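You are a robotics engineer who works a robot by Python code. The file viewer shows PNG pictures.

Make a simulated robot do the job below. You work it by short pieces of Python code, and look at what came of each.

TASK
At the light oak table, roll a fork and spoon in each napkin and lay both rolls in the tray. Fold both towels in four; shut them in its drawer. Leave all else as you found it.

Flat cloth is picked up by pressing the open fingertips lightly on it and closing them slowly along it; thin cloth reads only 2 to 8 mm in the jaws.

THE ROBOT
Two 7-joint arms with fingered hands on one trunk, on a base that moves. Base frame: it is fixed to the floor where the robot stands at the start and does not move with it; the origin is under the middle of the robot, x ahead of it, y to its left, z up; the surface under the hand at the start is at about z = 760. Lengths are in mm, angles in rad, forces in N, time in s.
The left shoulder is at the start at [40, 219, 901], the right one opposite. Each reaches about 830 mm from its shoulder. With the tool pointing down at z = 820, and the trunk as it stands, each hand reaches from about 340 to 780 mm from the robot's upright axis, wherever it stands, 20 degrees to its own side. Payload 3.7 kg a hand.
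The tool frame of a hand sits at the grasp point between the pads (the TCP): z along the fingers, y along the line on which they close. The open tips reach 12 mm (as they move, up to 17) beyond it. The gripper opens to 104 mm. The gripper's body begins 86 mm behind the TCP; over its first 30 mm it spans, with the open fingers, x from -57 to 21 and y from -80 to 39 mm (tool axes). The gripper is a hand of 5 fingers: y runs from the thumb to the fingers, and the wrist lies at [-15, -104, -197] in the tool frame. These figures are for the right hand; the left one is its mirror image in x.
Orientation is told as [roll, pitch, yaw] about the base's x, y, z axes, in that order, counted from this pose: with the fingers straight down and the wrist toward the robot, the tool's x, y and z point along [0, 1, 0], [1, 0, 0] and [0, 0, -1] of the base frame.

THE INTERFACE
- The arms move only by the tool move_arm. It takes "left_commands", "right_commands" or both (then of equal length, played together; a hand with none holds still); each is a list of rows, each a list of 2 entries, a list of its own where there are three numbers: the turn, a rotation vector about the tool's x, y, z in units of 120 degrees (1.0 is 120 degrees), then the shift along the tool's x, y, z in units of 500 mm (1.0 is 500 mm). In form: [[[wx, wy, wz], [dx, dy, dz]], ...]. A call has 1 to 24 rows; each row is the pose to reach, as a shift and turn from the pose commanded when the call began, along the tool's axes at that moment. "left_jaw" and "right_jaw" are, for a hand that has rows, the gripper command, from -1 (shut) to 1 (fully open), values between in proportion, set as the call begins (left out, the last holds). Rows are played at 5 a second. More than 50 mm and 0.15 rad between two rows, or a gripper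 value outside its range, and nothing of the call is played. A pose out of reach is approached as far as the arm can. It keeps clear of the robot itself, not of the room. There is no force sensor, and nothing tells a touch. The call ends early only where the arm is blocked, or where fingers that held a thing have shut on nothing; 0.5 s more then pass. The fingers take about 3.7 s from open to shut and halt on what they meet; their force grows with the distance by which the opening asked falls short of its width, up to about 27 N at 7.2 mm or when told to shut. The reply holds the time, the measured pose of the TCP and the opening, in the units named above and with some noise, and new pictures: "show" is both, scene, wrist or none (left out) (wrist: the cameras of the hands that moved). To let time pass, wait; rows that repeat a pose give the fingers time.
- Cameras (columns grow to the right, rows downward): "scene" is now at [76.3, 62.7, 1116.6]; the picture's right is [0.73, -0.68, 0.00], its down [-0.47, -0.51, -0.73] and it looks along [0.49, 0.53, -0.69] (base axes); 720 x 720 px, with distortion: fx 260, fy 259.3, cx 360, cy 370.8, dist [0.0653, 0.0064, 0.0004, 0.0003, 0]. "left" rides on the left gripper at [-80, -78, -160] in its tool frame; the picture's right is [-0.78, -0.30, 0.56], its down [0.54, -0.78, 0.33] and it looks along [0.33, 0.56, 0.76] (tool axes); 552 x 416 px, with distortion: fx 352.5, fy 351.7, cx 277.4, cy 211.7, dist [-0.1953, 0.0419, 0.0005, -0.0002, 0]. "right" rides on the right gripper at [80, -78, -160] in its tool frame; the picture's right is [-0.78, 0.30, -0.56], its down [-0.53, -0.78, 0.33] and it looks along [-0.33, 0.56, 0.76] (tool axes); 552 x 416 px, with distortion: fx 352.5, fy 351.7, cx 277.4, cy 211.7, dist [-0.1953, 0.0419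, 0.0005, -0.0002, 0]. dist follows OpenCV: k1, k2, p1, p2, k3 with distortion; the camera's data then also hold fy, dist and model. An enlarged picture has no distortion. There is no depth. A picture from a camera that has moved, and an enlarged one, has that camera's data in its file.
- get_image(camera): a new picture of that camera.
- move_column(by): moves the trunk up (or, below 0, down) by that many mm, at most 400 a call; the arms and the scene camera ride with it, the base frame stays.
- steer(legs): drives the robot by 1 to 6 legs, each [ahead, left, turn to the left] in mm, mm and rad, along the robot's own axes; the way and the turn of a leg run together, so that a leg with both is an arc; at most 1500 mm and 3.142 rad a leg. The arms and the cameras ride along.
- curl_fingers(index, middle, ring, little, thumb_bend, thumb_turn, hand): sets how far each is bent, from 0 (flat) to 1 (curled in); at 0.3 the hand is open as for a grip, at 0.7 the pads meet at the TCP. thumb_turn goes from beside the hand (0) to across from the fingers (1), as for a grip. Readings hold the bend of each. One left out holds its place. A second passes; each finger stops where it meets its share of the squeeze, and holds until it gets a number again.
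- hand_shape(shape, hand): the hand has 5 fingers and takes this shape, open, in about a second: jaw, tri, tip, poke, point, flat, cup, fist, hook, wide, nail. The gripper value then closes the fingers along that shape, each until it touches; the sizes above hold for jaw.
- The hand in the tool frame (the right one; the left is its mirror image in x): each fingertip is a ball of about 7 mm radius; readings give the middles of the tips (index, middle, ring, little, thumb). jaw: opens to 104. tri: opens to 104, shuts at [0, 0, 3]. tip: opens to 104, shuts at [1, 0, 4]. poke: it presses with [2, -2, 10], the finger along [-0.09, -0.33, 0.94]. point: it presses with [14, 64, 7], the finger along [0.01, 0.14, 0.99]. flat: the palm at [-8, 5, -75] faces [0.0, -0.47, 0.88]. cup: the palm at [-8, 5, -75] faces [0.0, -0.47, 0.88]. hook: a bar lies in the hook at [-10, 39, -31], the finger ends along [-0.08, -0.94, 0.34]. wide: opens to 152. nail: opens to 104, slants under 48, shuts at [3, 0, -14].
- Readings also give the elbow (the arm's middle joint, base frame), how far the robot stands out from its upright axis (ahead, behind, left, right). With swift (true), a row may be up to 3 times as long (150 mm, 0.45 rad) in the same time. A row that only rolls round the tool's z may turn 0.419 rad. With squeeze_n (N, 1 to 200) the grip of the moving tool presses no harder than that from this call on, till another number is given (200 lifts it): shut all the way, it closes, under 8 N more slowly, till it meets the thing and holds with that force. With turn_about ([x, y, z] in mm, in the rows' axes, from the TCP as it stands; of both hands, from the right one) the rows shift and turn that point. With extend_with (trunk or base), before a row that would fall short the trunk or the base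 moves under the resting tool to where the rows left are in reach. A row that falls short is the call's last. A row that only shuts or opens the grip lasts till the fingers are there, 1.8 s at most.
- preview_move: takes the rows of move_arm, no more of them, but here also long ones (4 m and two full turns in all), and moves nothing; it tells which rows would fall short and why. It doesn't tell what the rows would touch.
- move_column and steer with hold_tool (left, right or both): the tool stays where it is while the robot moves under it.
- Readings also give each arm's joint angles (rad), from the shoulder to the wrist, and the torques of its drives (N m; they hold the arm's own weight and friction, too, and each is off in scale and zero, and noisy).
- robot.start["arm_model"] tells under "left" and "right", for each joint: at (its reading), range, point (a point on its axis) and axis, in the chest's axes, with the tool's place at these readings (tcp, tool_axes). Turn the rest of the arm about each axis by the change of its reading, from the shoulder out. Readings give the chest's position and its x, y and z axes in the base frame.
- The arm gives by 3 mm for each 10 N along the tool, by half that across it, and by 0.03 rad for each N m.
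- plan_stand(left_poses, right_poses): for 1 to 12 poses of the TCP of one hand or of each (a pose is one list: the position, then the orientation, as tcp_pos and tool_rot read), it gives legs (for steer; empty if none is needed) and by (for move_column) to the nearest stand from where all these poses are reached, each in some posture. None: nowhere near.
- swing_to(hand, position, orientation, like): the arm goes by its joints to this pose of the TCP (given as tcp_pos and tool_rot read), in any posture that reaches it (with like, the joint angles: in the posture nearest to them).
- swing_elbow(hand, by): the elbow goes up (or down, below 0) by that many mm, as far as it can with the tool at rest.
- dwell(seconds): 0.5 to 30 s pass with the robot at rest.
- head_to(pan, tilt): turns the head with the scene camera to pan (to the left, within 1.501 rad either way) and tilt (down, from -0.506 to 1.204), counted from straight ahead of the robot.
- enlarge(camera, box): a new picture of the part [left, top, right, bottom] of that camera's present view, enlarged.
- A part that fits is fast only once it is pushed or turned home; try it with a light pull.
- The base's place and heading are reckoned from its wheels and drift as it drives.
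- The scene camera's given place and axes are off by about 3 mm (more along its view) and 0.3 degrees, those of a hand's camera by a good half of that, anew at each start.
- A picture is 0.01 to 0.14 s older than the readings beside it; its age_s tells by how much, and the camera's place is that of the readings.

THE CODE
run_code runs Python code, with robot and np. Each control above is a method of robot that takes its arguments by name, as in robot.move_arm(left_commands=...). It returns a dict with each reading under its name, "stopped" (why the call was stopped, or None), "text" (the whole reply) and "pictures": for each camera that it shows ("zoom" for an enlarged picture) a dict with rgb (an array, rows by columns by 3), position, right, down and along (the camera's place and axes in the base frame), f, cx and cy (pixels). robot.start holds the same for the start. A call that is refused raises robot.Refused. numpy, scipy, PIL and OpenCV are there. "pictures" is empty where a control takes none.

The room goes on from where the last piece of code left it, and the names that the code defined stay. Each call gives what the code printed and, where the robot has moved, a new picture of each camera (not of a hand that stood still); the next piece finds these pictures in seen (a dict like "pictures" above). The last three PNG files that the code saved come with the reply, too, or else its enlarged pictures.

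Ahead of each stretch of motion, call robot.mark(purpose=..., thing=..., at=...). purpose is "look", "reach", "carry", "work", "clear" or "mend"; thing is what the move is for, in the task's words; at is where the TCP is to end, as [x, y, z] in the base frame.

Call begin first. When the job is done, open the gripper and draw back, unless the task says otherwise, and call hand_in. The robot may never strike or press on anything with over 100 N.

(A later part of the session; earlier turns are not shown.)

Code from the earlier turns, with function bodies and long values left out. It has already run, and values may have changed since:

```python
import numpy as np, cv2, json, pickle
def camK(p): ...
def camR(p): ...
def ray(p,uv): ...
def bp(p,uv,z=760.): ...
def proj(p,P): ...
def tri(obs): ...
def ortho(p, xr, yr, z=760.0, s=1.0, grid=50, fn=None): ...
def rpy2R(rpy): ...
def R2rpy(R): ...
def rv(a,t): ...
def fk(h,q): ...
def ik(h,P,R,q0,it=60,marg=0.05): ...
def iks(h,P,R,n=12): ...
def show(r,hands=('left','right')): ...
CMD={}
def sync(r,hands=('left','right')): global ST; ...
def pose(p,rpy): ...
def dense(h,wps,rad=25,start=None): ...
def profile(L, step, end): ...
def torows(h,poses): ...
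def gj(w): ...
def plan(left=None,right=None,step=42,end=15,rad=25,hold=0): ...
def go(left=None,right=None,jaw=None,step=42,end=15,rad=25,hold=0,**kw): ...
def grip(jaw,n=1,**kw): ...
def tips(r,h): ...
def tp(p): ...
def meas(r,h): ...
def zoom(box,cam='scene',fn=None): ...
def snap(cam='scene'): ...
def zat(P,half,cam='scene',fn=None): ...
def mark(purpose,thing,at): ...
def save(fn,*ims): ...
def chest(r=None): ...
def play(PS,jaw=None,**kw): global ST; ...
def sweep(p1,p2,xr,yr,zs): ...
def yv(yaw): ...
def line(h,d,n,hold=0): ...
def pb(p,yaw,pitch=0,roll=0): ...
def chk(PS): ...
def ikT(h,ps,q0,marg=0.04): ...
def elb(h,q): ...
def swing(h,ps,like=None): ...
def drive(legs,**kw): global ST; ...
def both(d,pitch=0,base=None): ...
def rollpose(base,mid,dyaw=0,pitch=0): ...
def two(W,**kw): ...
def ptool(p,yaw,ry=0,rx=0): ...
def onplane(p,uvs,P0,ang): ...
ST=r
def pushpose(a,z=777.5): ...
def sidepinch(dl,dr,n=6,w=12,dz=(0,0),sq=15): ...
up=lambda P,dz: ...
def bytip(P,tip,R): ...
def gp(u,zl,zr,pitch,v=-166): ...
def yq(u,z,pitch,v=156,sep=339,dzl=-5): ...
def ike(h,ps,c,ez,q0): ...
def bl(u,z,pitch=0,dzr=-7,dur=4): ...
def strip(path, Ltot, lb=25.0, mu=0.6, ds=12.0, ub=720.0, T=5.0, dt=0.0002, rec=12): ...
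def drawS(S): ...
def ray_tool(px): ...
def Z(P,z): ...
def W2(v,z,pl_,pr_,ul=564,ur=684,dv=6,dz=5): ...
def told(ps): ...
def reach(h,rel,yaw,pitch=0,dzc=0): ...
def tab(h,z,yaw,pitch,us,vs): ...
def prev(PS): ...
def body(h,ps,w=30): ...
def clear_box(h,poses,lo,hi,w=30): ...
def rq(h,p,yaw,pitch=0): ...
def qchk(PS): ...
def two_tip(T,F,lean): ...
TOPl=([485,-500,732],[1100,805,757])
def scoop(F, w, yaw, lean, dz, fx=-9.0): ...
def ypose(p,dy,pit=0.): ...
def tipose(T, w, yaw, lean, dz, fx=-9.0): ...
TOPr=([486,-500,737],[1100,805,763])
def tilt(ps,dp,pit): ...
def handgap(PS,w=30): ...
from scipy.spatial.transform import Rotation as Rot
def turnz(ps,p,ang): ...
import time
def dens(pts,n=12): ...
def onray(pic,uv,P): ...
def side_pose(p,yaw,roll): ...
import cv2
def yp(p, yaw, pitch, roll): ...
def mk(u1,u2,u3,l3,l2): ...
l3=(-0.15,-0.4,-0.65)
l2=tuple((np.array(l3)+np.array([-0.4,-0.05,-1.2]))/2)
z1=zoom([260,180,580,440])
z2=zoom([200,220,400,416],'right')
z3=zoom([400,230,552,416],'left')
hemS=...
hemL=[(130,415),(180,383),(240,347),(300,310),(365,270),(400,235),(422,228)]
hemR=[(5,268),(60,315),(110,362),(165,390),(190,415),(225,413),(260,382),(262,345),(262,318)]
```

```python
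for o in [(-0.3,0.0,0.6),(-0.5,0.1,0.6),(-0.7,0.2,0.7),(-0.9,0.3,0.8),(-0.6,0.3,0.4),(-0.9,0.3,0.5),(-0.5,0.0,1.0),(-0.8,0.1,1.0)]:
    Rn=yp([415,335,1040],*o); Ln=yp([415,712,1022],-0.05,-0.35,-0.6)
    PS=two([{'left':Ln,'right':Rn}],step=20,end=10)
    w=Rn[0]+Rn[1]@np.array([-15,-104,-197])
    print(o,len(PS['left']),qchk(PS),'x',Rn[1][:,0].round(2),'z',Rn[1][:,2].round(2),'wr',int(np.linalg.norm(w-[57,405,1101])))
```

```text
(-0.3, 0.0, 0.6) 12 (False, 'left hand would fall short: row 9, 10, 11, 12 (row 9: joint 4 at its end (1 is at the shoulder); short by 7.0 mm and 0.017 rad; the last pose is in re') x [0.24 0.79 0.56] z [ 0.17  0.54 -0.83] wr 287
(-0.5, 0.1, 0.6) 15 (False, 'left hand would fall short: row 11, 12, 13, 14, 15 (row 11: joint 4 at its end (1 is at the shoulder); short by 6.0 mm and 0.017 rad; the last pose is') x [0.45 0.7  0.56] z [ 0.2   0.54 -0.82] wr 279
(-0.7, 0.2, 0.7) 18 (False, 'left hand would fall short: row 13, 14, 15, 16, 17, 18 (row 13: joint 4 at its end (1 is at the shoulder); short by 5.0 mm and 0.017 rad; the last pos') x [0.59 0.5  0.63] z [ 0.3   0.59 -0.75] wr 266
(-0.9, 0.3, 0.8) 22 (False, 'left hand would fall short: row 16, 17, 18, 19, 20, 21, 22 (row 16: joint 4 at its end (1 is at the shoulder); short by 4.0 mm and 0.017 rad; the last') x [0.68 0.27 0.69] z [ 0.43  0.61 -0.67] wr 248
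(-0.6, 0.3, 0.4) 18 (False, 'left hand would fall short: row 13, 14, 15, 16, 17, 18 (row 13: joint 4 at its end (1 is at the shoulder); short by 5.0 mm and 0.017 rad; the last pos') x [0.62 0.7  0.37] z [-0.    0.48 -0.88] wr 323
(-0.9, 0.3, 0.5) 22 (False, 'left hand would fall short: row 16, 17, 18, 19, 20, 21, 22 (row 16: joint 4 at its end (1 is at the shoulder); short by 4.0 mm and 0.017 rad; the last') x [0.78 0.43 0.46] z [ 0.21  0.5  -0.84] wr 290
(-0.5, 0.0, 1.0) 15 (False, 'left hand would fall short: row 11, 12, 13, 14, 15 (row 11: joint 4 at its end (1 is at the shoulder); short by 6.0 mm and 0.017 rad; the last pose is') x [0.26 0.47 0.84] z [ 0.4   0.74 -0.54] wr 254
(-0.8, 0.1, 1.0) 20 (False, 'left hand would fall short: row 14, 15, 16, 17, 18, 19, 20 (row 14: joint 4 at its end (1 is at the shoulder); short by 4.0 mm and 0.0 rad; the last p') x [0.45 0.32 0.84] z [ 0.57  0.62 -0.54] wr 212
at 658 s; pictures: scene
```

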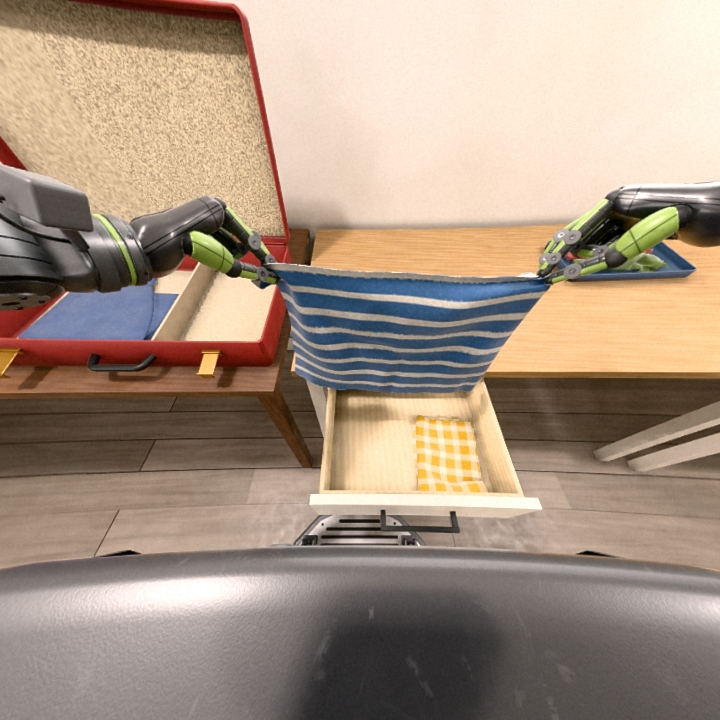

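```python
for lo,u in [((0.1,-0.15,-0.65),412),((0.0,-0.15,-0.7),415),((-0.1,-0.2,-0.7),420),((-0.15,-0.25,-0.75),420)]:
    lm=tuple((np.array(lo)*0.7+0.3*np.array([-0.15,-0.4,-0.65])))
    W=[{'left':yp([u+3,732,1068],*lm),'right':yp([u+3,358,1080],-0.4,0.12,0.55)},
       {'left':yp([u,725,1024],*lo),'right':yp([u,350,1040],-0.7,0.25,0.5)}]
    PS=two(W,step=20,end=10)
    ok,msg=qchk(PS); print(lo,len(PS['left']),ok,msg)
    if ok:
        mark('mend','blue towel',[u,725,1024])
        r=play(PS); print(r['stopped']); meas(r,'left'); meas(r,'right'); break
```

```text
(0.1, -0.15, -0.65) 19 False left hand would fall short: row 18, 19 (row 18: joint 4 at its end (1 is at the shoulder); short by 7.0 mm and 0.017 rad; the last pose is in reach wi
(0.0, -0.15, -0.7) 19 True 
left at [ 412.91  724.98 1023.1 ] err [-2.09 -0.02 -0.9 ] rpy [-0.7  -0.15 -0.01] rerr [-4. -2. -6.] w 0.0 q [ 2.23  1.17 -2.09  2.47  0.95 -0.67  1.87] elb [ 169.54 1131.41 1179.8 ]
right at [ 413.7   349.39 1039.1 ] err [-1.3  -0.61 -0.9 ] rpy [ 0.51  0.25 -0.7 ] rerr [ 4. -5. -0.] w 0.0 q [ 1.6   1.42 -1.09  2.29  1.47 -1.54  1.8 ] elb [ 123.8    96.67 1113.9 ]
None
at 663 s; pictures: scene, right, left
```

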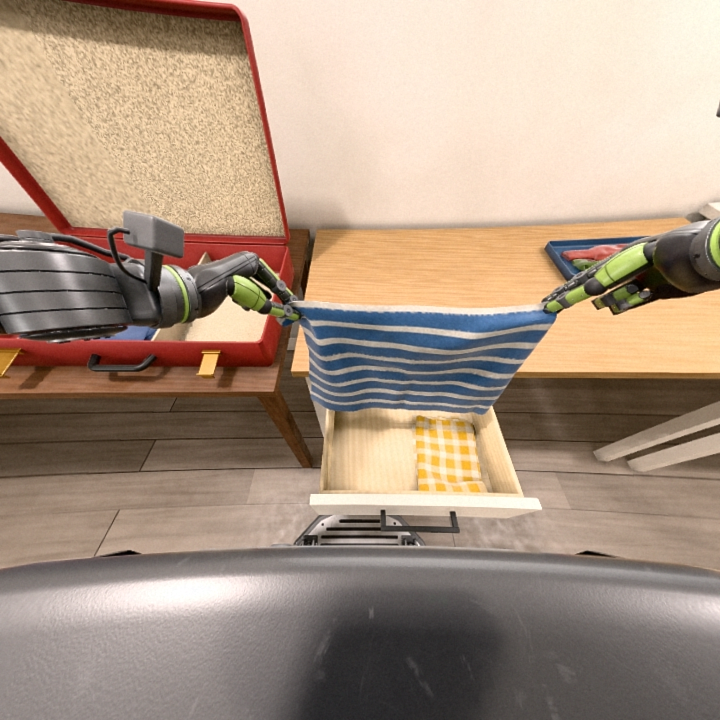

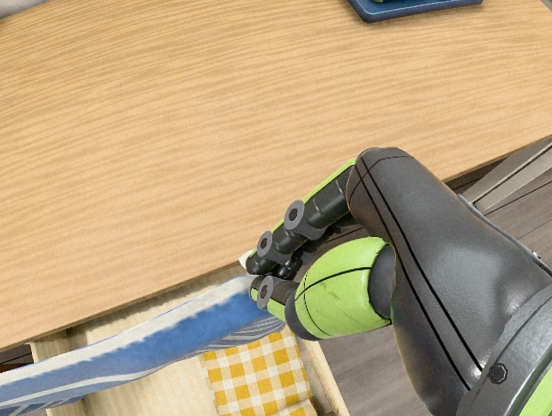

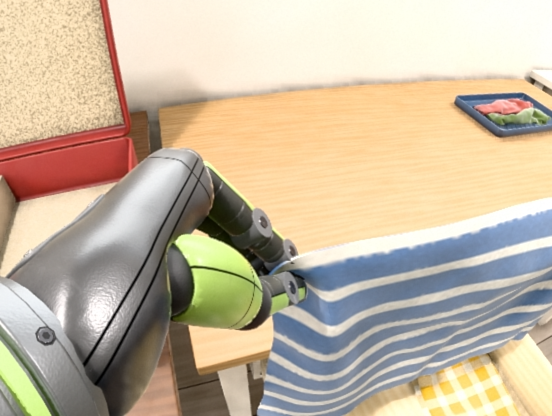

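```python
time.sleep(1.0)
z1=zoom([440,290,580,430]); save('a.png',z1['rgb'])
z2=zoom([180,220,380,380],'right'); save('b.png',z2['rgb'])
z3=zoom([270,290,410,430]); save('c.png',z3['rgb'])
```

```text
at 665 s; pictures: a.png, b.png, c.png
```

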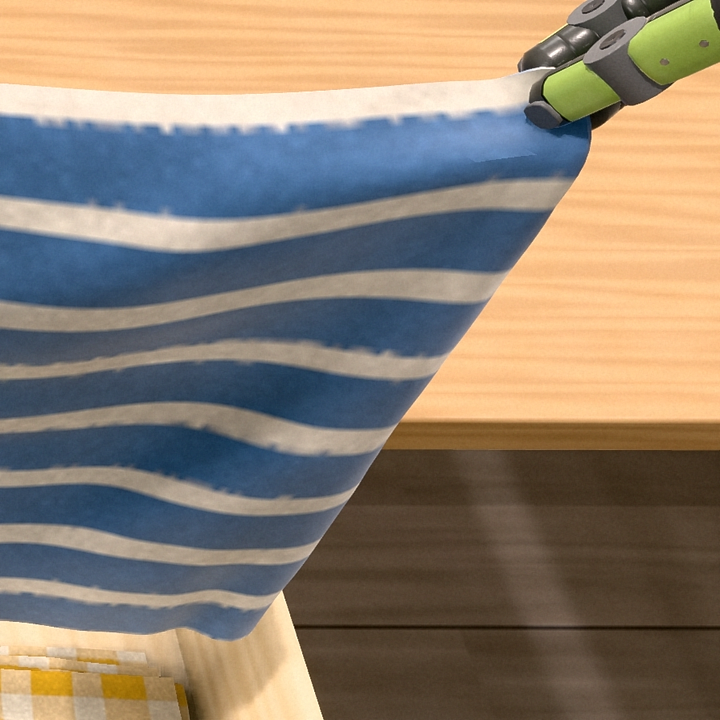

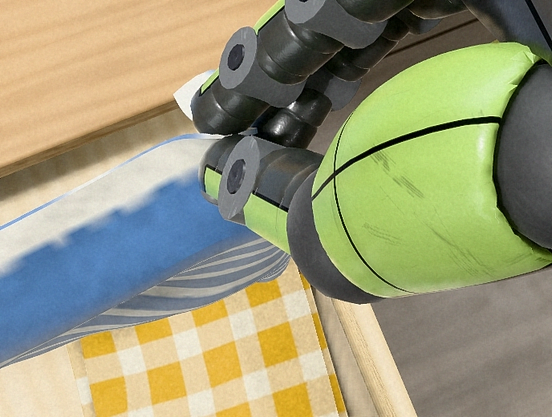

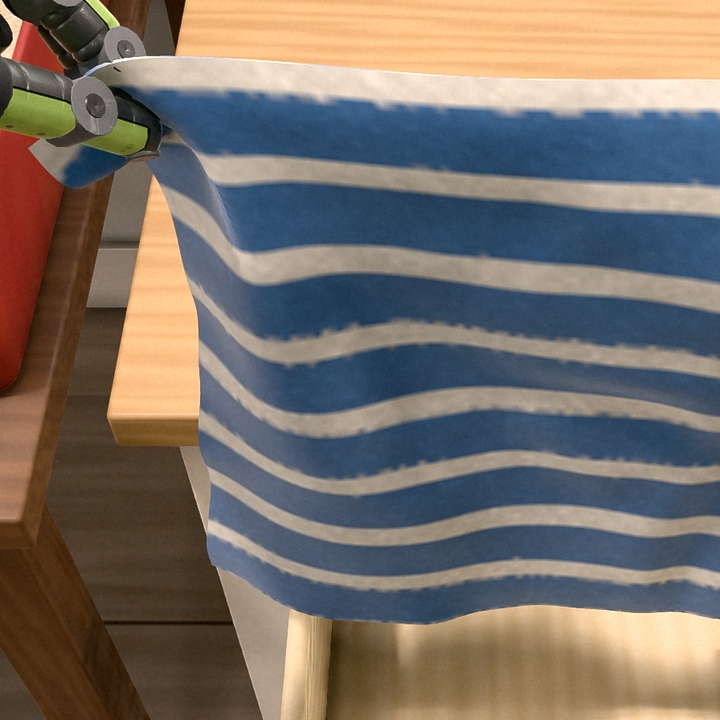

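```python
im=np.ascontiguousarray(z2['rgb'].copy())
for u in (400,425,450,475):
    for v in (300,325,350,375,400):
        p=proj(z2,[u,v,735]); cv2.circle(im,(int(p[0]),int(p[1])),3,(255,0,0),-1); cv2.putText(im,f'{u},{v}',(int(p[0])-14,int(p[1])-4),cv2.FONT_HERSHEY_SIMPLEX,0.25,(255,0,0),1)
im=cv2.resize(im,None,fx=1.8,fy=1.8)
save('a.png',im)
print([bp(z1,p,z=735).round(0) for p in [(0,622),(130,633),(185,630),(235,640),(255,627)]],[bp(z3,p,z=735).round(0) for p in [(212,565),(290,612),(400,624),(560,606),(715,618)]])
```

```text
[array([396., 445., 735.]), array([391., 386., 735.]), array([392., 360., 735.]), array([387., 338., 735.]), array([394., 327., 735.])] [array([425., 748., 735.]), array([400., 708., 735.]), array([394., 656., 735.]), array([403., 581., 735.]), array([397., 508., 735.])]
at 665 s; pictures: a.png
```

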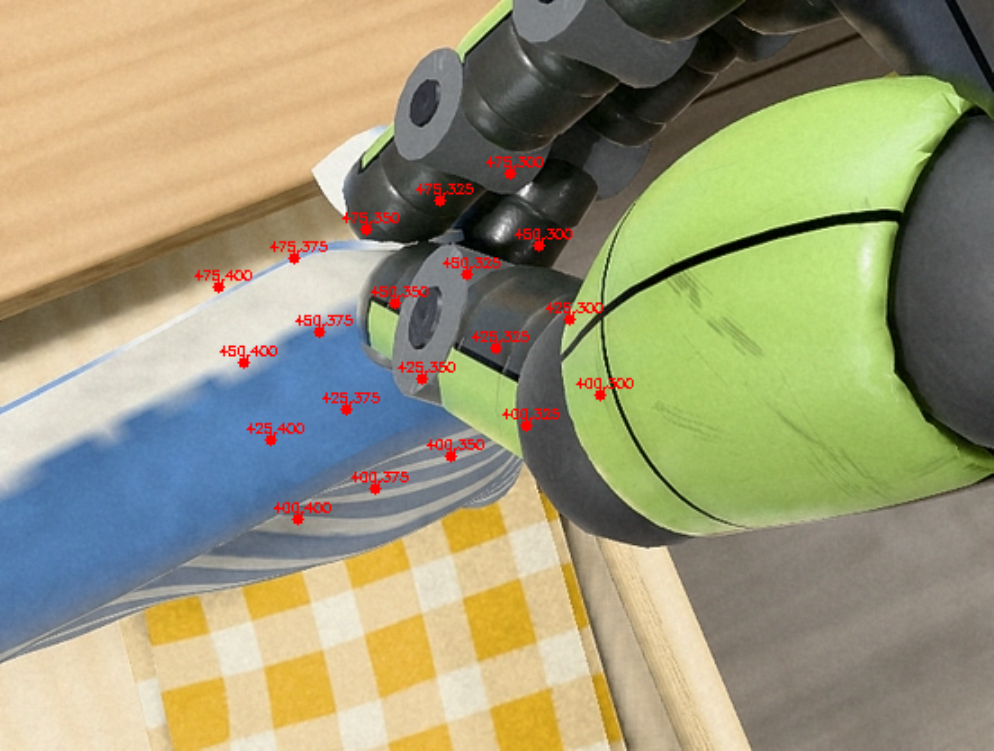

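```python
W=[{'left':yp([445,725,1022],0.0,-0.2,-0.68),'right':yp([445,349,1038],-0.8,0.2,0.5)},
   {'left':yp([545,750,1020],0.0,-0.3,-0.6),'right':yp([545,374,1034],-0.8,0.05,0.5)}]
PS=two(W,step=16,end=8)
ok,msg=qchk(PS); print(len(PS['left']),ok,msg)
if ok:
    mark('mend','blue towel',[545,750,1020])
    r=play(PS); print(r['stopped']); meas(r,'left'); meas(r,'right')
    z1=zoom([270,200,550,420])
```

```text
10 True 
left at [ 543.36  749.21 1019.5 ] err [-1.64 -0.79 -0.5 ] rpy [-0.6  -0.3  -0.01] rerr [ 1. -2. -5.] w 0.0 q [ 2.14  0.98 -2.14  2.07  0.84 -0.48  1.76] elb [ 218.69 1100.35 1195.  ]
right at [ 543.74  374.19 1033.5 ] err [-1.26  0.19 -0.5 ] rpy [ 0.51  0.05 -0.79] rerr [ 5. -4.  7.] w 0.0 q [ 1.59  1.05 -1.23  2.02  1.04 -1.56  1.87] elb [ 232.1  142.1 1111. ]
None
at 667 s; pictures: scene, right, left, 1544_zoom.png
```

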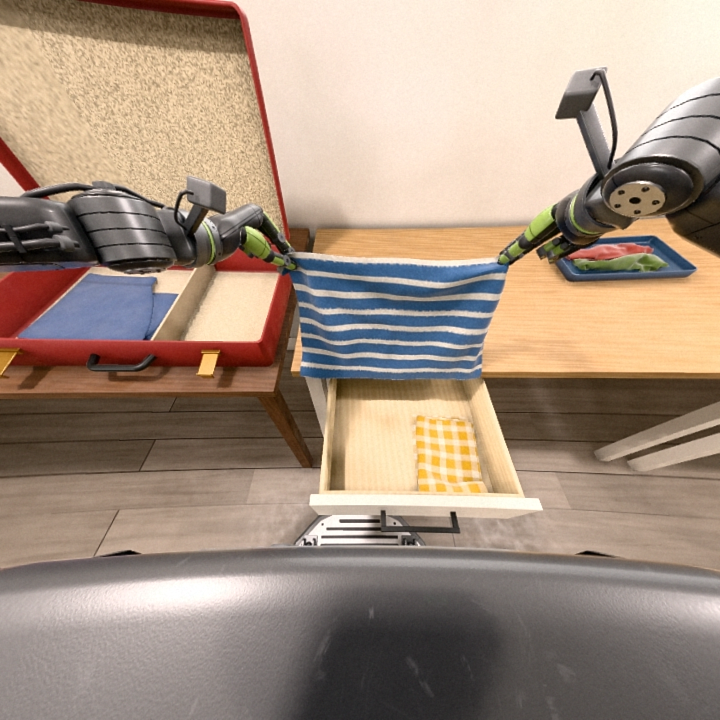

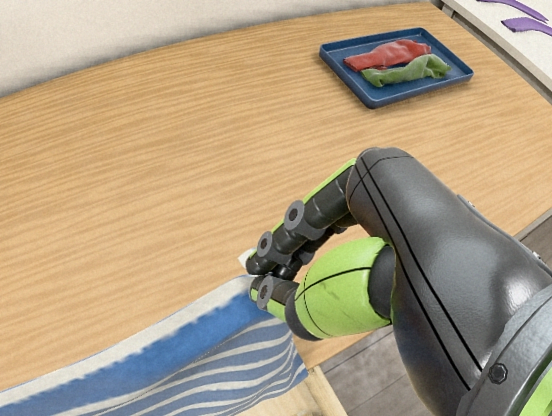

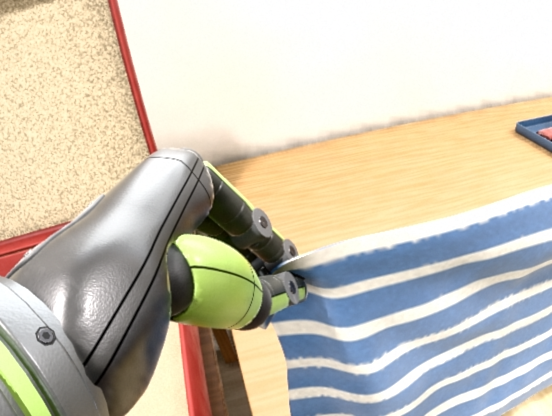

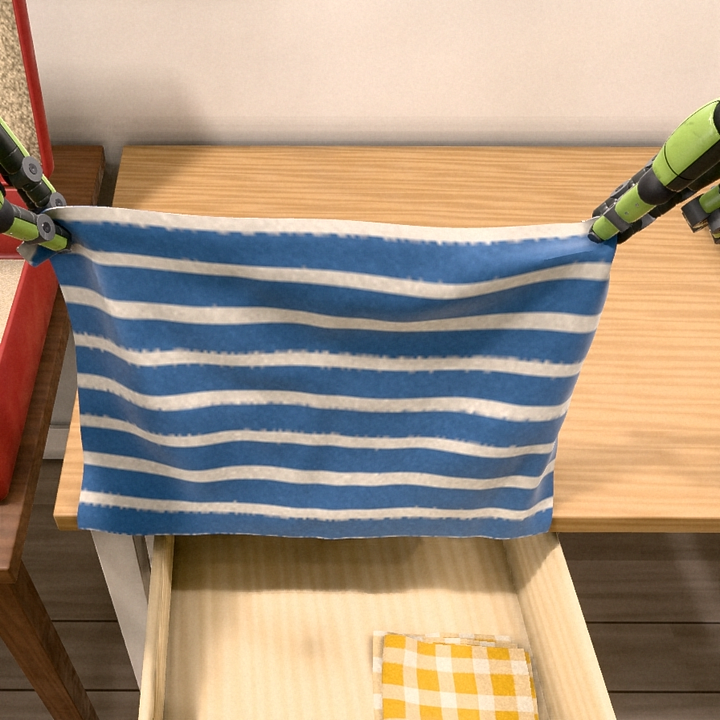

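```python
print(bp(z1,(78,528),z=745).round(0), bp(z1,(551,530),z=745).round(0))
W=[{'left':yp([595,748,1008],0.0,-0.35,-0.58),'right':yp([595,370,1020],-0.8,0.0,0.55)},
   {'left':yp([675,745,905],0.0,-0.4,-0.55),'right':yp([675,365,917],-0.75,-0.05,0.6)}]
PS=two(W,step=20,end=8)
ok,msg=qchk(PS); print(len(PS['left']),ok,msg)
print(clear_box('left',PS['left'],[505,868,735],[900,1300,858],w=0))
if ok:
    mark('work','blue towel',[675,745,905])
    r=play(PS); print(r['stopped']); meas(r,'left'); meas(r,'right')
    z1=zoom([280,220,520,400])
```

```text
[490. 782. 745.] [490. 319. 745.]
11 True 
{'ftip': 118, 'pip': 119, 'knuck': 107, 'curl': 87, 'ttip': 124, 'tbase': 102, 'wrist': 104, 'cam': 180}
left at [673.12 741.93 905.  ] err [-1.88 -3.07  0.  ] rpy [-0.55 -0.4  -0.01] rerr [-2. -1. -8.] w 0.0 q [ 1.59  0.73 -1.9   1.54  0.38 -0.31  1.88] elb [ 301.55 1044.14 1102.1 ]
right at [674.32 366.39 917.2 ] err [-0.68  1.39  0.2 ] rpy [ 0.61 -0.05 -0.74] rerr [ 5. -3.  7.] w 0.0 q [ 1.34  0.88 -1.35  1.6   0.7  -1.05  1.83] elb [ 269.08  175.17 1056.1 ]
None
at 672 s; pictures: scene, right, left, 1548_zoom.png
```

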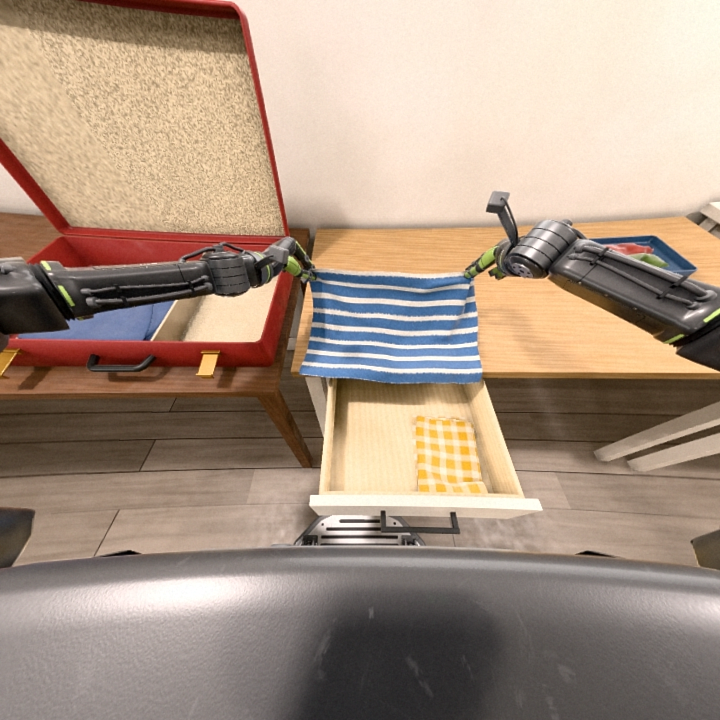

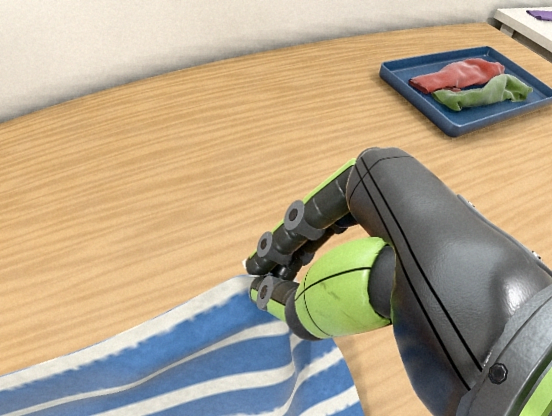

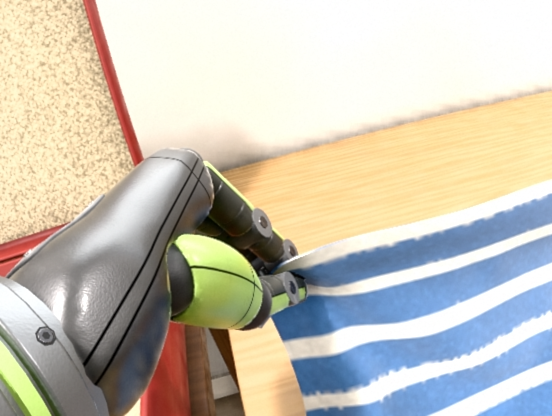

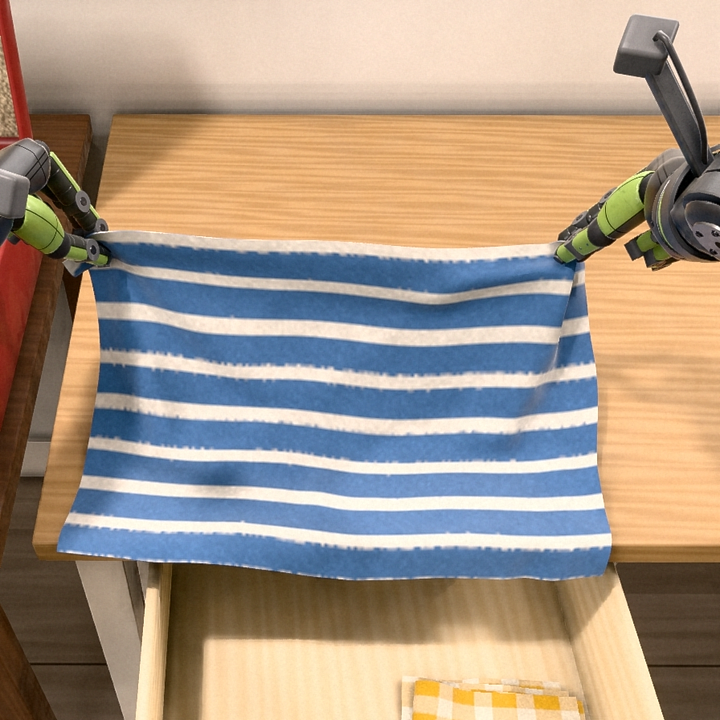

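```python
print([bp(z1,p,z=765).round(0) for p in [(57,551),(200,565),(350,580),(606,575)]])
W=[{'left':yp([722,741,908],0.0,-0.45,-0.55),'right':yp([735,365,918],-0.75,-0.1,0.6)}]
PS=two(W,step=16,end=8)
ok,msg=qchk(PS); print(len(PS['left']),ok,msg)
if ok:
    mark('work','blue towel',[722,741,908])
    r=play(PS); print(r['stopped']); meas(r,'left'); meas(r,'right')
    S=snap('scene'); z1=zoom([280,220,520,400])
    o=ortho(z1,(440,760),(280,830),z=766,s=1.6,grid=50,fn='a.png')
```

```text
[array([483., 781., 765.]), array([470., 662., 765.]), array([456., 542., 765.]), array([461., 335., 765.])]
5 True 
left at [720.95 738.12 908.  ] err [-1.05 -2.88  0.  ] rpy [-0.56 -0.45 -0.  ] rerr [-6.  0. -5.] w 0.0 q [ 1.56  0.62 -1.87  1.3   0.39 -0.2   1.85] elb [ 322.79 1014.99 1093.1 ]
right at [734.33 365.81 918.4 ] err [-0.67  0.81  0.4 ] rpy [ 0.61 -0.1  -0.74] rerr [ 6. -3.  9.] w 0.0 q [ 1.35  0.73 -1.33  1.32  0.69 -0.95  1.72] elb [ 302.5   211.66 1053.  ]
None
at 674 s; pictures: scene, right, left, a.png
```

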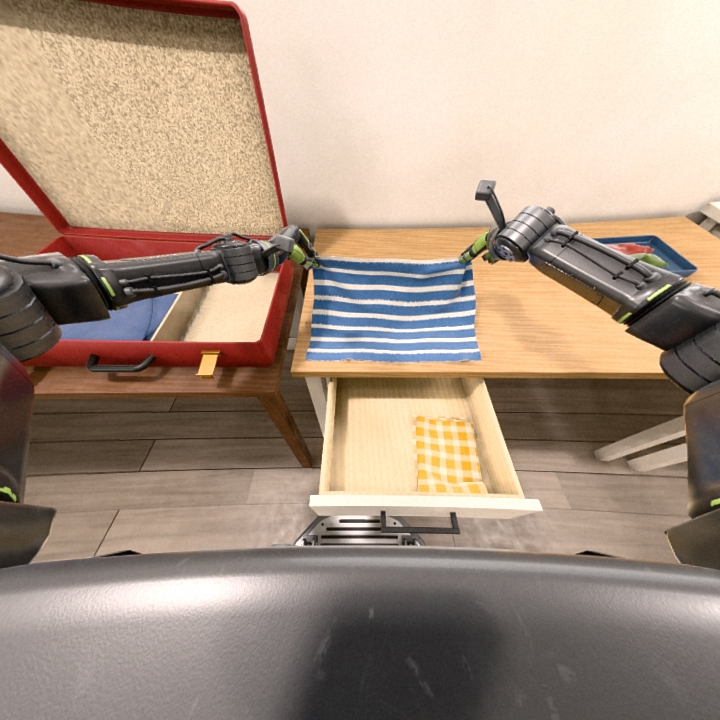

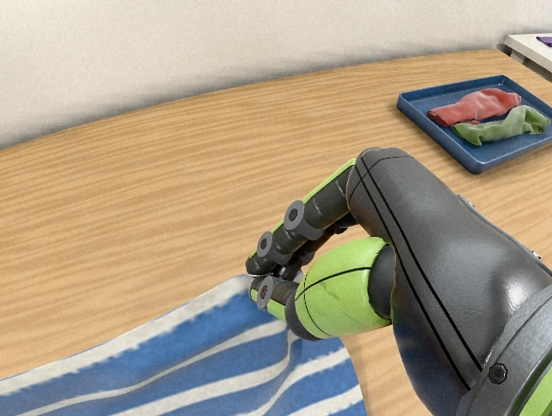

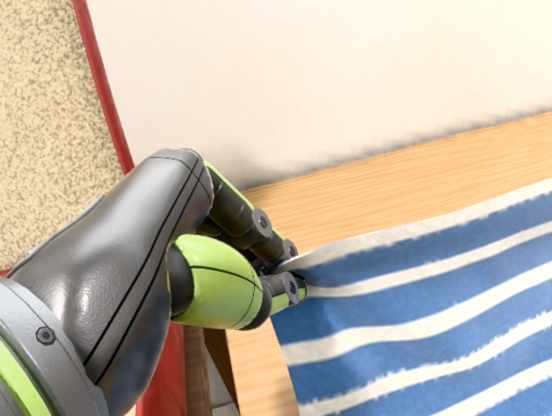

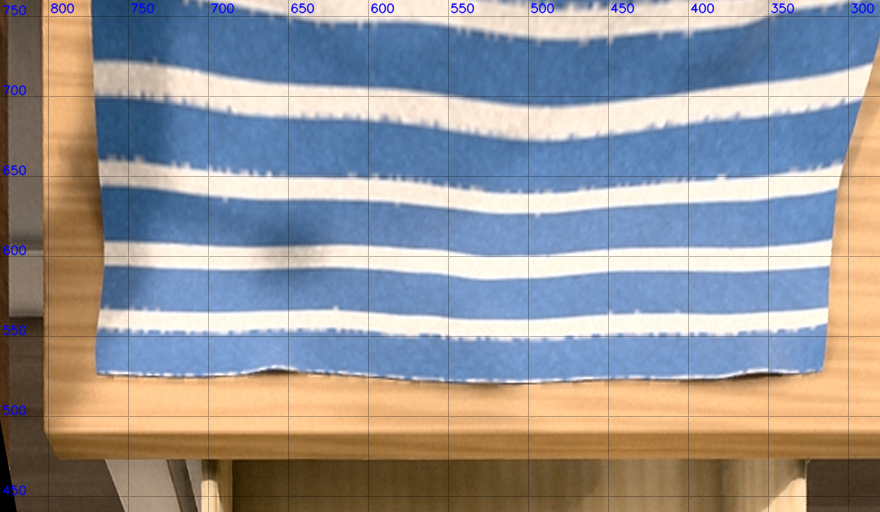

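```python
W=[{'left':yp([682,741,893],0.0,-0.45,-0.52),'right':yp([688,365,905],-0.72,-0.1,0.6)},
   {'left':yp([553,741,780],0.0,-0.55,-0.4),'right':yp([553,365,794],-0.6,-0.15,0.6)}]
PS=two(W,step=18,end=8)
ok,msg=qchk(PS); print(len(PS['left']),ok,msg)
print(clear_box('left',PS['left'],*TOPl,w=30), clear_box('right',PS['right'],*TOPr,w=30))
print(clear_box('left',PS['left'],[505,868,735],[900,1300,858],w=0))
if ok:
    mark('work','blue towel',[553,741,780])
    r=play(PS); print(r['stopped']); meas(r,'left'); meas(r,'right')
    z1=zoom([280,240,520,400])
    o=ortho(z1,(470,760),(280,830),z=768,s=1.6,grid=50,fn='a.png')
```

```text
14 True 
{'ftip': 21, 'pip': 68, 'knuck': 91, 'curl': 47, 'ttip': 2, 'tbase': 35, 'wrist': 115, 'cam': 133} {'ftip': 19, 'pip': 57, 'knuck': 76, 'curl': 50, 'ttip': 18, 'tbase': 64, 'wrist': 149, 'cam': 167}
{'ftip': 113, 'pip': 91, 'knuck': 35, 'curl': 49, 'ttip': 121, 'tbase': 64, 'wrist': 52, 'cam': 135}
left at [552.83 739.69 779.7 ] err [-0.17 -1.31 -0.3 ] rpy [-0.4  -0.55  0.  ] rerr [-3. -5. -1.] w 0.0 q [ 0.98  0.85 -1.61  1.89 -0.42 -0.76  2.07] elb [ 238.16 1072.26  975.9 ]
right at [552.   366.16 794.8 ] err [-1.    1.16  0.8 ] rpy [ 0.61 -0.15 -0.6 ] rerr [ 9. -6.  5.] w 0.0 q [ 0.96  1.13 -1.42  1.98  0.14 -0.87  2.17] elb [ 183.86  128.7  1016.9 ]
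None
at 678 s; pictures: scene, right, left, a.png
```

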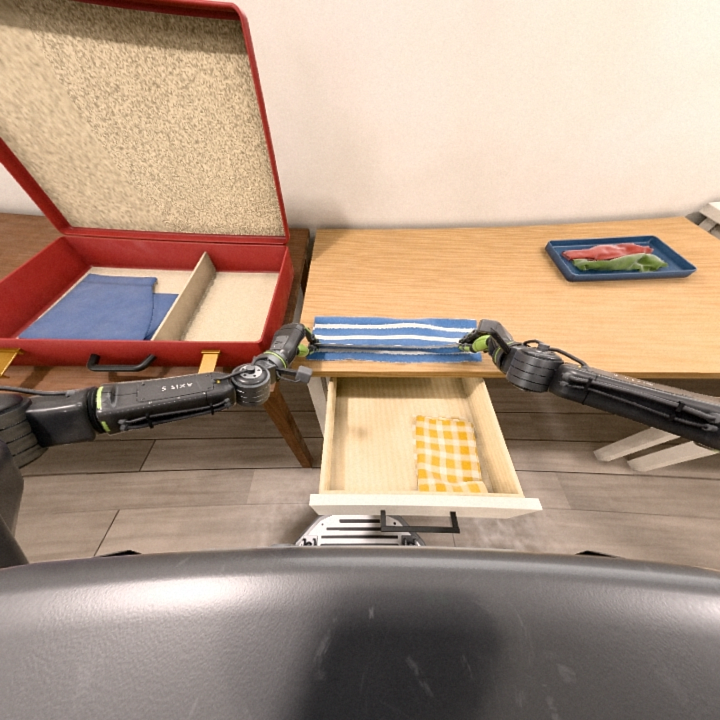

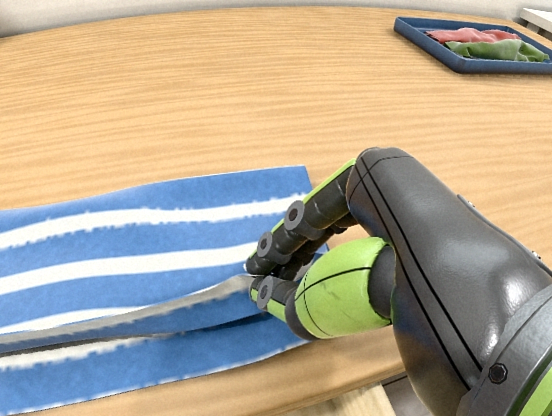

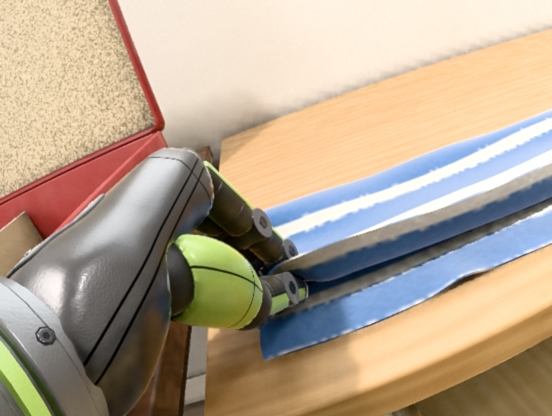

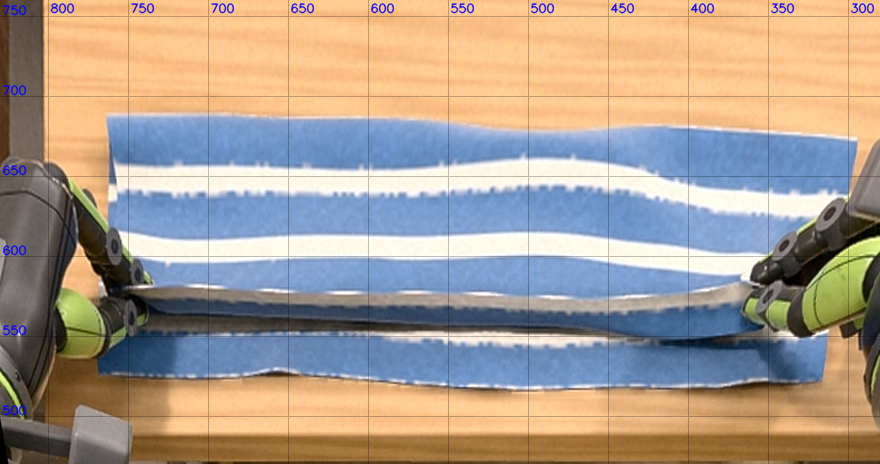

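```python
a=CMD['left']; b=CMD['right']
mark('clear','blue towel',[440,790,860])
W0=[{'left':(a[0]+np.array([-4,0,3]),a[1]),'right':(b[0]+np.array([-4,-1,0]),b[1])}]
PS=two(W0,step=1.5,end=1.5)
print(len(PS['left']))
r=play(PS,jaw={'left':26,'right':30}); print(r['stopped'], r['left_gripper_width'], r['right_gripper_width'])
a=CMD['left']; b=CMD['right']
W=[{'left':(a[0]+np.array([-18,10,28]),a[1]),'right':(b[0]+np.array([-10,-12,30]),b[1])},
   {'left':yp([490,765,850],-0.15,-0.3,-0.2),'right':yp([545,365,870],0.0,-0.1,0.3)},
   {'left':pb([400,790,860],-0.35,0),'right':pb([560,410,885],0.7,0.0)}]
PS=two(W,step=26,end=10)
ok,msg=qchk(PS); print(len(PS['left']),ok,msg)
print(clear_box('left',PS['left'],[505,868,735],[900,1300,858],w=30))
if ok:
    r=play(PS); print(r['stopped']); meas(r,'left'); meas(r,'right')
    z1=zoom([280,240,520,400])
    o=ortho(z1,(470,760),(280,830),z=768,s=1.6,grid=50,fn='a.png')
```

```text
4
left at [548.1  741.27 782.  ] err [-0.9   0.27 -1.  ] rpy [-0.4  -0.55 -0.  ] rerr [-1. -5. -3.] w 26.6 q [ 0.98  0.87 -1.61  1.92 -0.42 -0.76  2.06] elb [ 234.32 1075.83  978.  ]
right at [548.68 363.39 794.6 ] err [-0.32 -0.61  0.6 ] rpy [ 0.6  -0.15 -0.6 ] rerr [-1. -4. -1.] w 32.2 q [ 0.95  1.14 -1.42  1.99  0.14 -0.88  2.17] elb [ 181.4   127.03 1018.  ]
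None 26.6 32.2
19 True 
{'ftip': 87, 'pip': 83, 'knuck': 34, 'curl': 41, 'ttip': 100, 'tbase': 82, 'wrist': 97, 'cam': 156}
left at [398.86 790.88 858.2 ] err [-1.14  0.88 -1.8 ] rpy [ 0.   -0.   -0.35] rerr [-1. -2.  0.] w 26.6 q [ 1.65  1.08 -1.86  2.42  0.82 -1.09  1.2 ] elb [ 218.71 1116.3  1110.  ]
right at [560.06 409.76 885.8 ] err [ 0.06 -0.24  0.8 ] rpy [0.  0.  0.7] rerr [0. 3. 3.] w 32.2 q [ 1.5   0.97 -1.53  1.67  1.53 -0.91  0.  ] elb [ 252.24  157.44 1088.9 ]
None
at 685 s; pictures: scene, right, left, a.png
```

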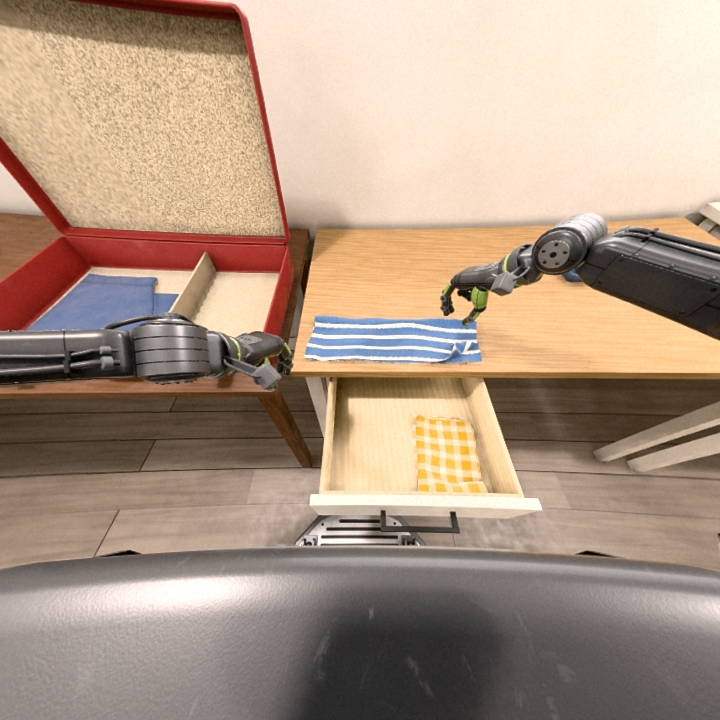

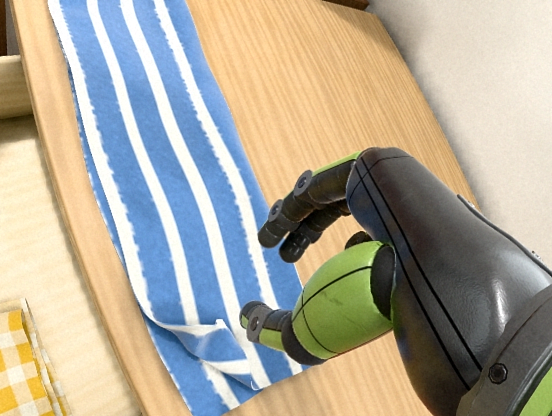

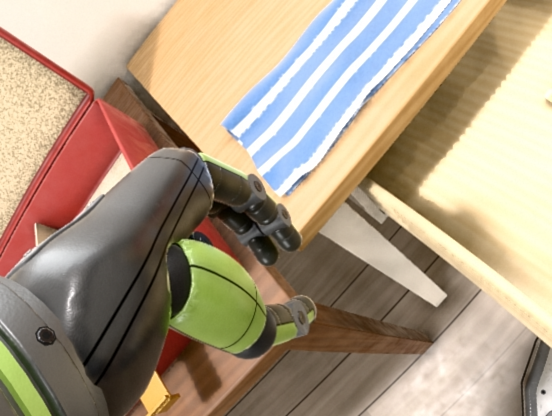

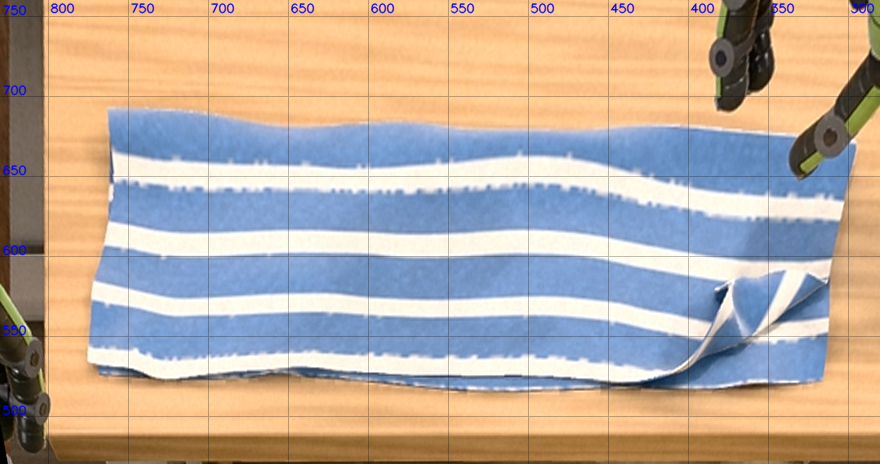

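```python
R1=snap('right'); R1z=zoom([60,60,300,260],'right')
G=ptool([597.5,542.5,797],1.547,0,0)
PS=plan(right=[pb([590,505,850],1.3,0),G],step=28,end=10)
ok,msg=qchk(PS); print(len(PS['right']),ok,msg)
if ok:
    mark('reach','blue towel',[597.5,542.5,797])
    r=play(PS,jaw={'right':54}); print(r['stopped']); m=meas(r,'right')
    T=tips(r,'right'); print(T); print((m[1].T@(T-m[0]).T).T.round(1))
    R2=snap('right'); R2z=zoom([140,150,400,380],'right')
    o1=ortho(R1,(510,700),(450,640),z=766.5,s=3,grid=25)
    o2=ortho(R2,(510,700),(450,640),z=766.5,s=3,grid=25)
    save('a.png',o1,o2)
```

```text
11 True 
right at [598.33 540.9  797.3 ] err [ 0.83 -1.6   0.3 ] rpy [-0.    0.    1.55] rerr [-2.  0.  3.] w 53.2 q [ 1.31  0.39 -1.41  0.93  1.93 -1.17 -1.17] elb [ 347.8   304.55 1028.  ]
None
[[591.22 574.14 792.63]
 [608.13 574.49 793.03]
 [623.68 533.28 851.71]
 [635.46 532.15 859.12]
 [598.71 506.18 794.87]]
[[  7.8  33.1   4.6]
 [ -9.1  33.8   4.2]
 [-25.5  -7.2 -54.4]
 [-37.3  -8.1 -61.8]
 [ -1.1 -34.7   2.5]]
at 688 s; pictures: scene, right, a.png
```

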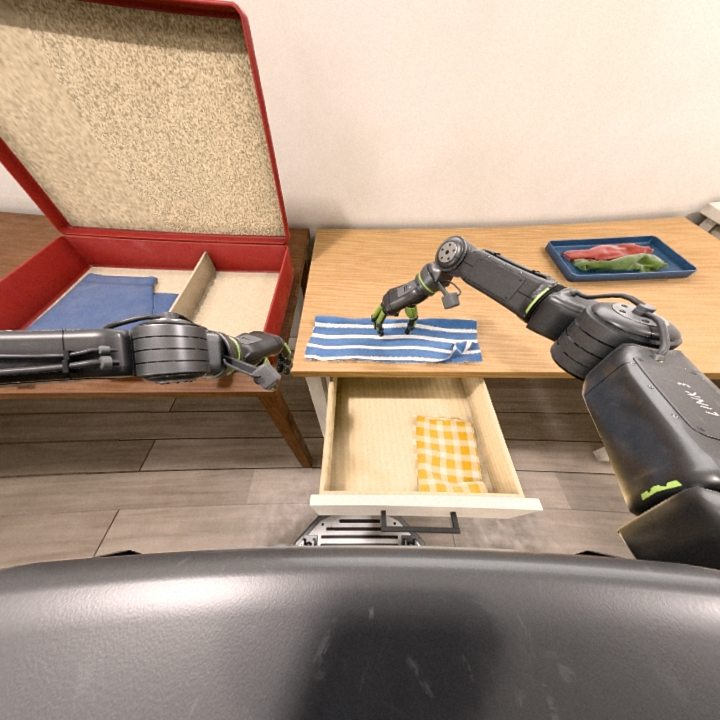

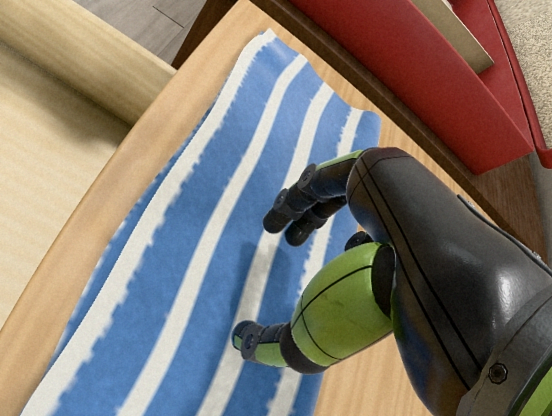

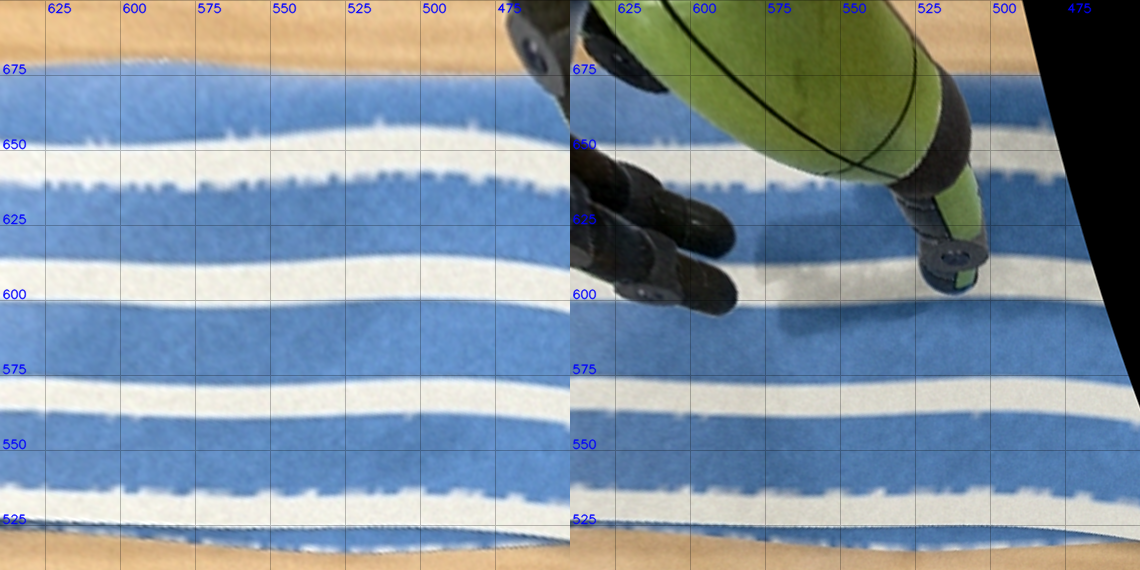

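```python
R0=G[1]
for sgn in (1,-1):
    Rt=R0@Rot.from_rotvec([sgn*0.035,0,0]).as_matrix()
    if Rt[2,1]>0: break
print(Rt.round(3))
G2=(np.array([597.0,543.5,772.6]),Rt)
PS=plan(right=[G2],step=10,end=3)
mark('work','blue towel',list(G2[0]))
if qchk(PS)[0]:
    r=play(PS); print(r['stopped']); m=meas(r,'right'); print(tips(r,'right')[[0,1,4]], r['right_bend'])
R3=snap('right')
```

```text
[[-1.    0.02  0.  ]
 [ 0.02  1.    0.04]
 [ 0.    0.04 -1.  ]]
right at [597.68 542.71 776.4 ] err [ 0.68 -0.79  3.8 ] rpy [-0.01 -0.03  1.55] rerr [  -7.  -60. 1546.] w 53.5 q [ 1.28  0.39 -1.42  0.9   1.98 -1.12 -1.24] elb [ 345.95  305.72 1016.8 ]
None
[[564.28 536.66 771.32]
 [564.38 553.55 772.31]
 [632.41 542.23 774.15]] [0.49, 0.49, 0.95, 0.96, 0.49, 1.0]
at 689 s; pictures: scene, right
```

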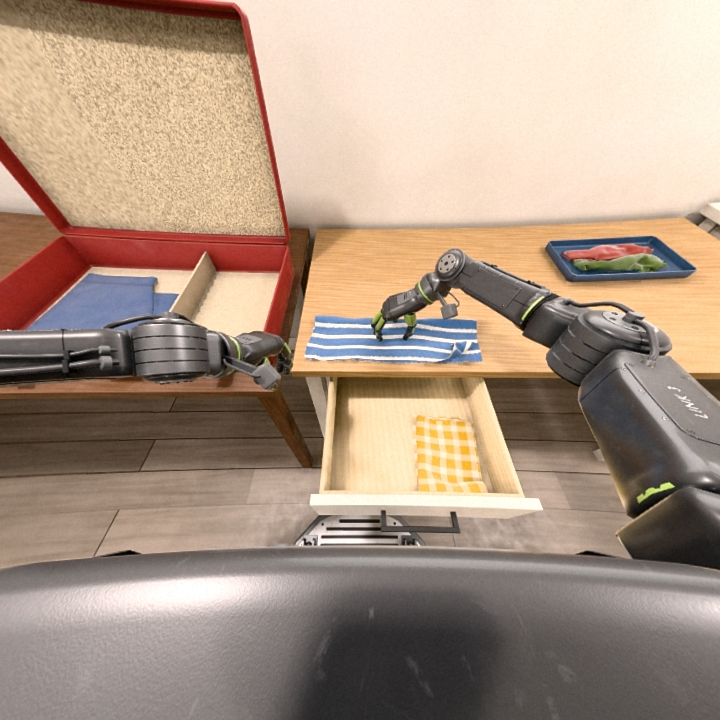

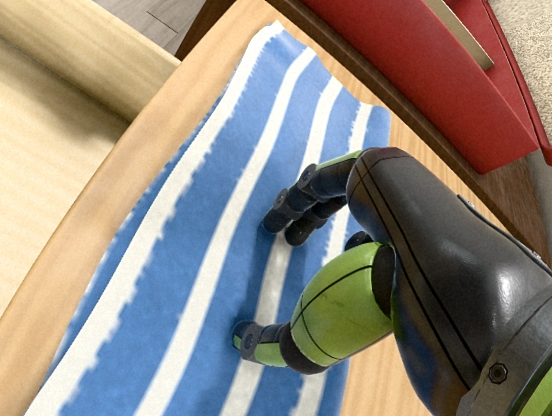

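```python
R0=np.array([[0.,1,0],[1,0,0],[0,0,-1]])
m=meas(ST,'right'); print(m[0]-CMD['right'][0], 1000*Rot.from_matrix(m[1]@CMD['right'][1].T).as_rotvec().round(3))
print(tips(ST,'right')[[0,1,4]])
print(meas(ST,'left')[1].round(2), CMD['left'][1].round(2))
zr=zoom([170,170,370,390],'right')
Rb=snap('right'); Sb=zoom([280,280,520,400])
save('a.png',zr['rgb'])
ob=ortho(Sb,(490,720),(280,800),z=768,s=1.8,grid=50,fn='b.png')
```

```text
[ 0.68 -0.79  3.8 ] [-0. -7. -0.]
[[590.7  576.13 772.91]
 [607.61 576.41 773.45]
 [597.97 508.1  772.7 ]]
[[ 0.34  0.94  0.  ]
 [ 0.94 -0.34 -0.  ]
 [-0.    0.   -1.  ]] [[ 0.34  0.94 -0.  ]
 [ 0.94 -0.34  0.  ]
 [ 0.   -0.   -1.  ]]
at 689 s; pictures: a.png, b.png
```

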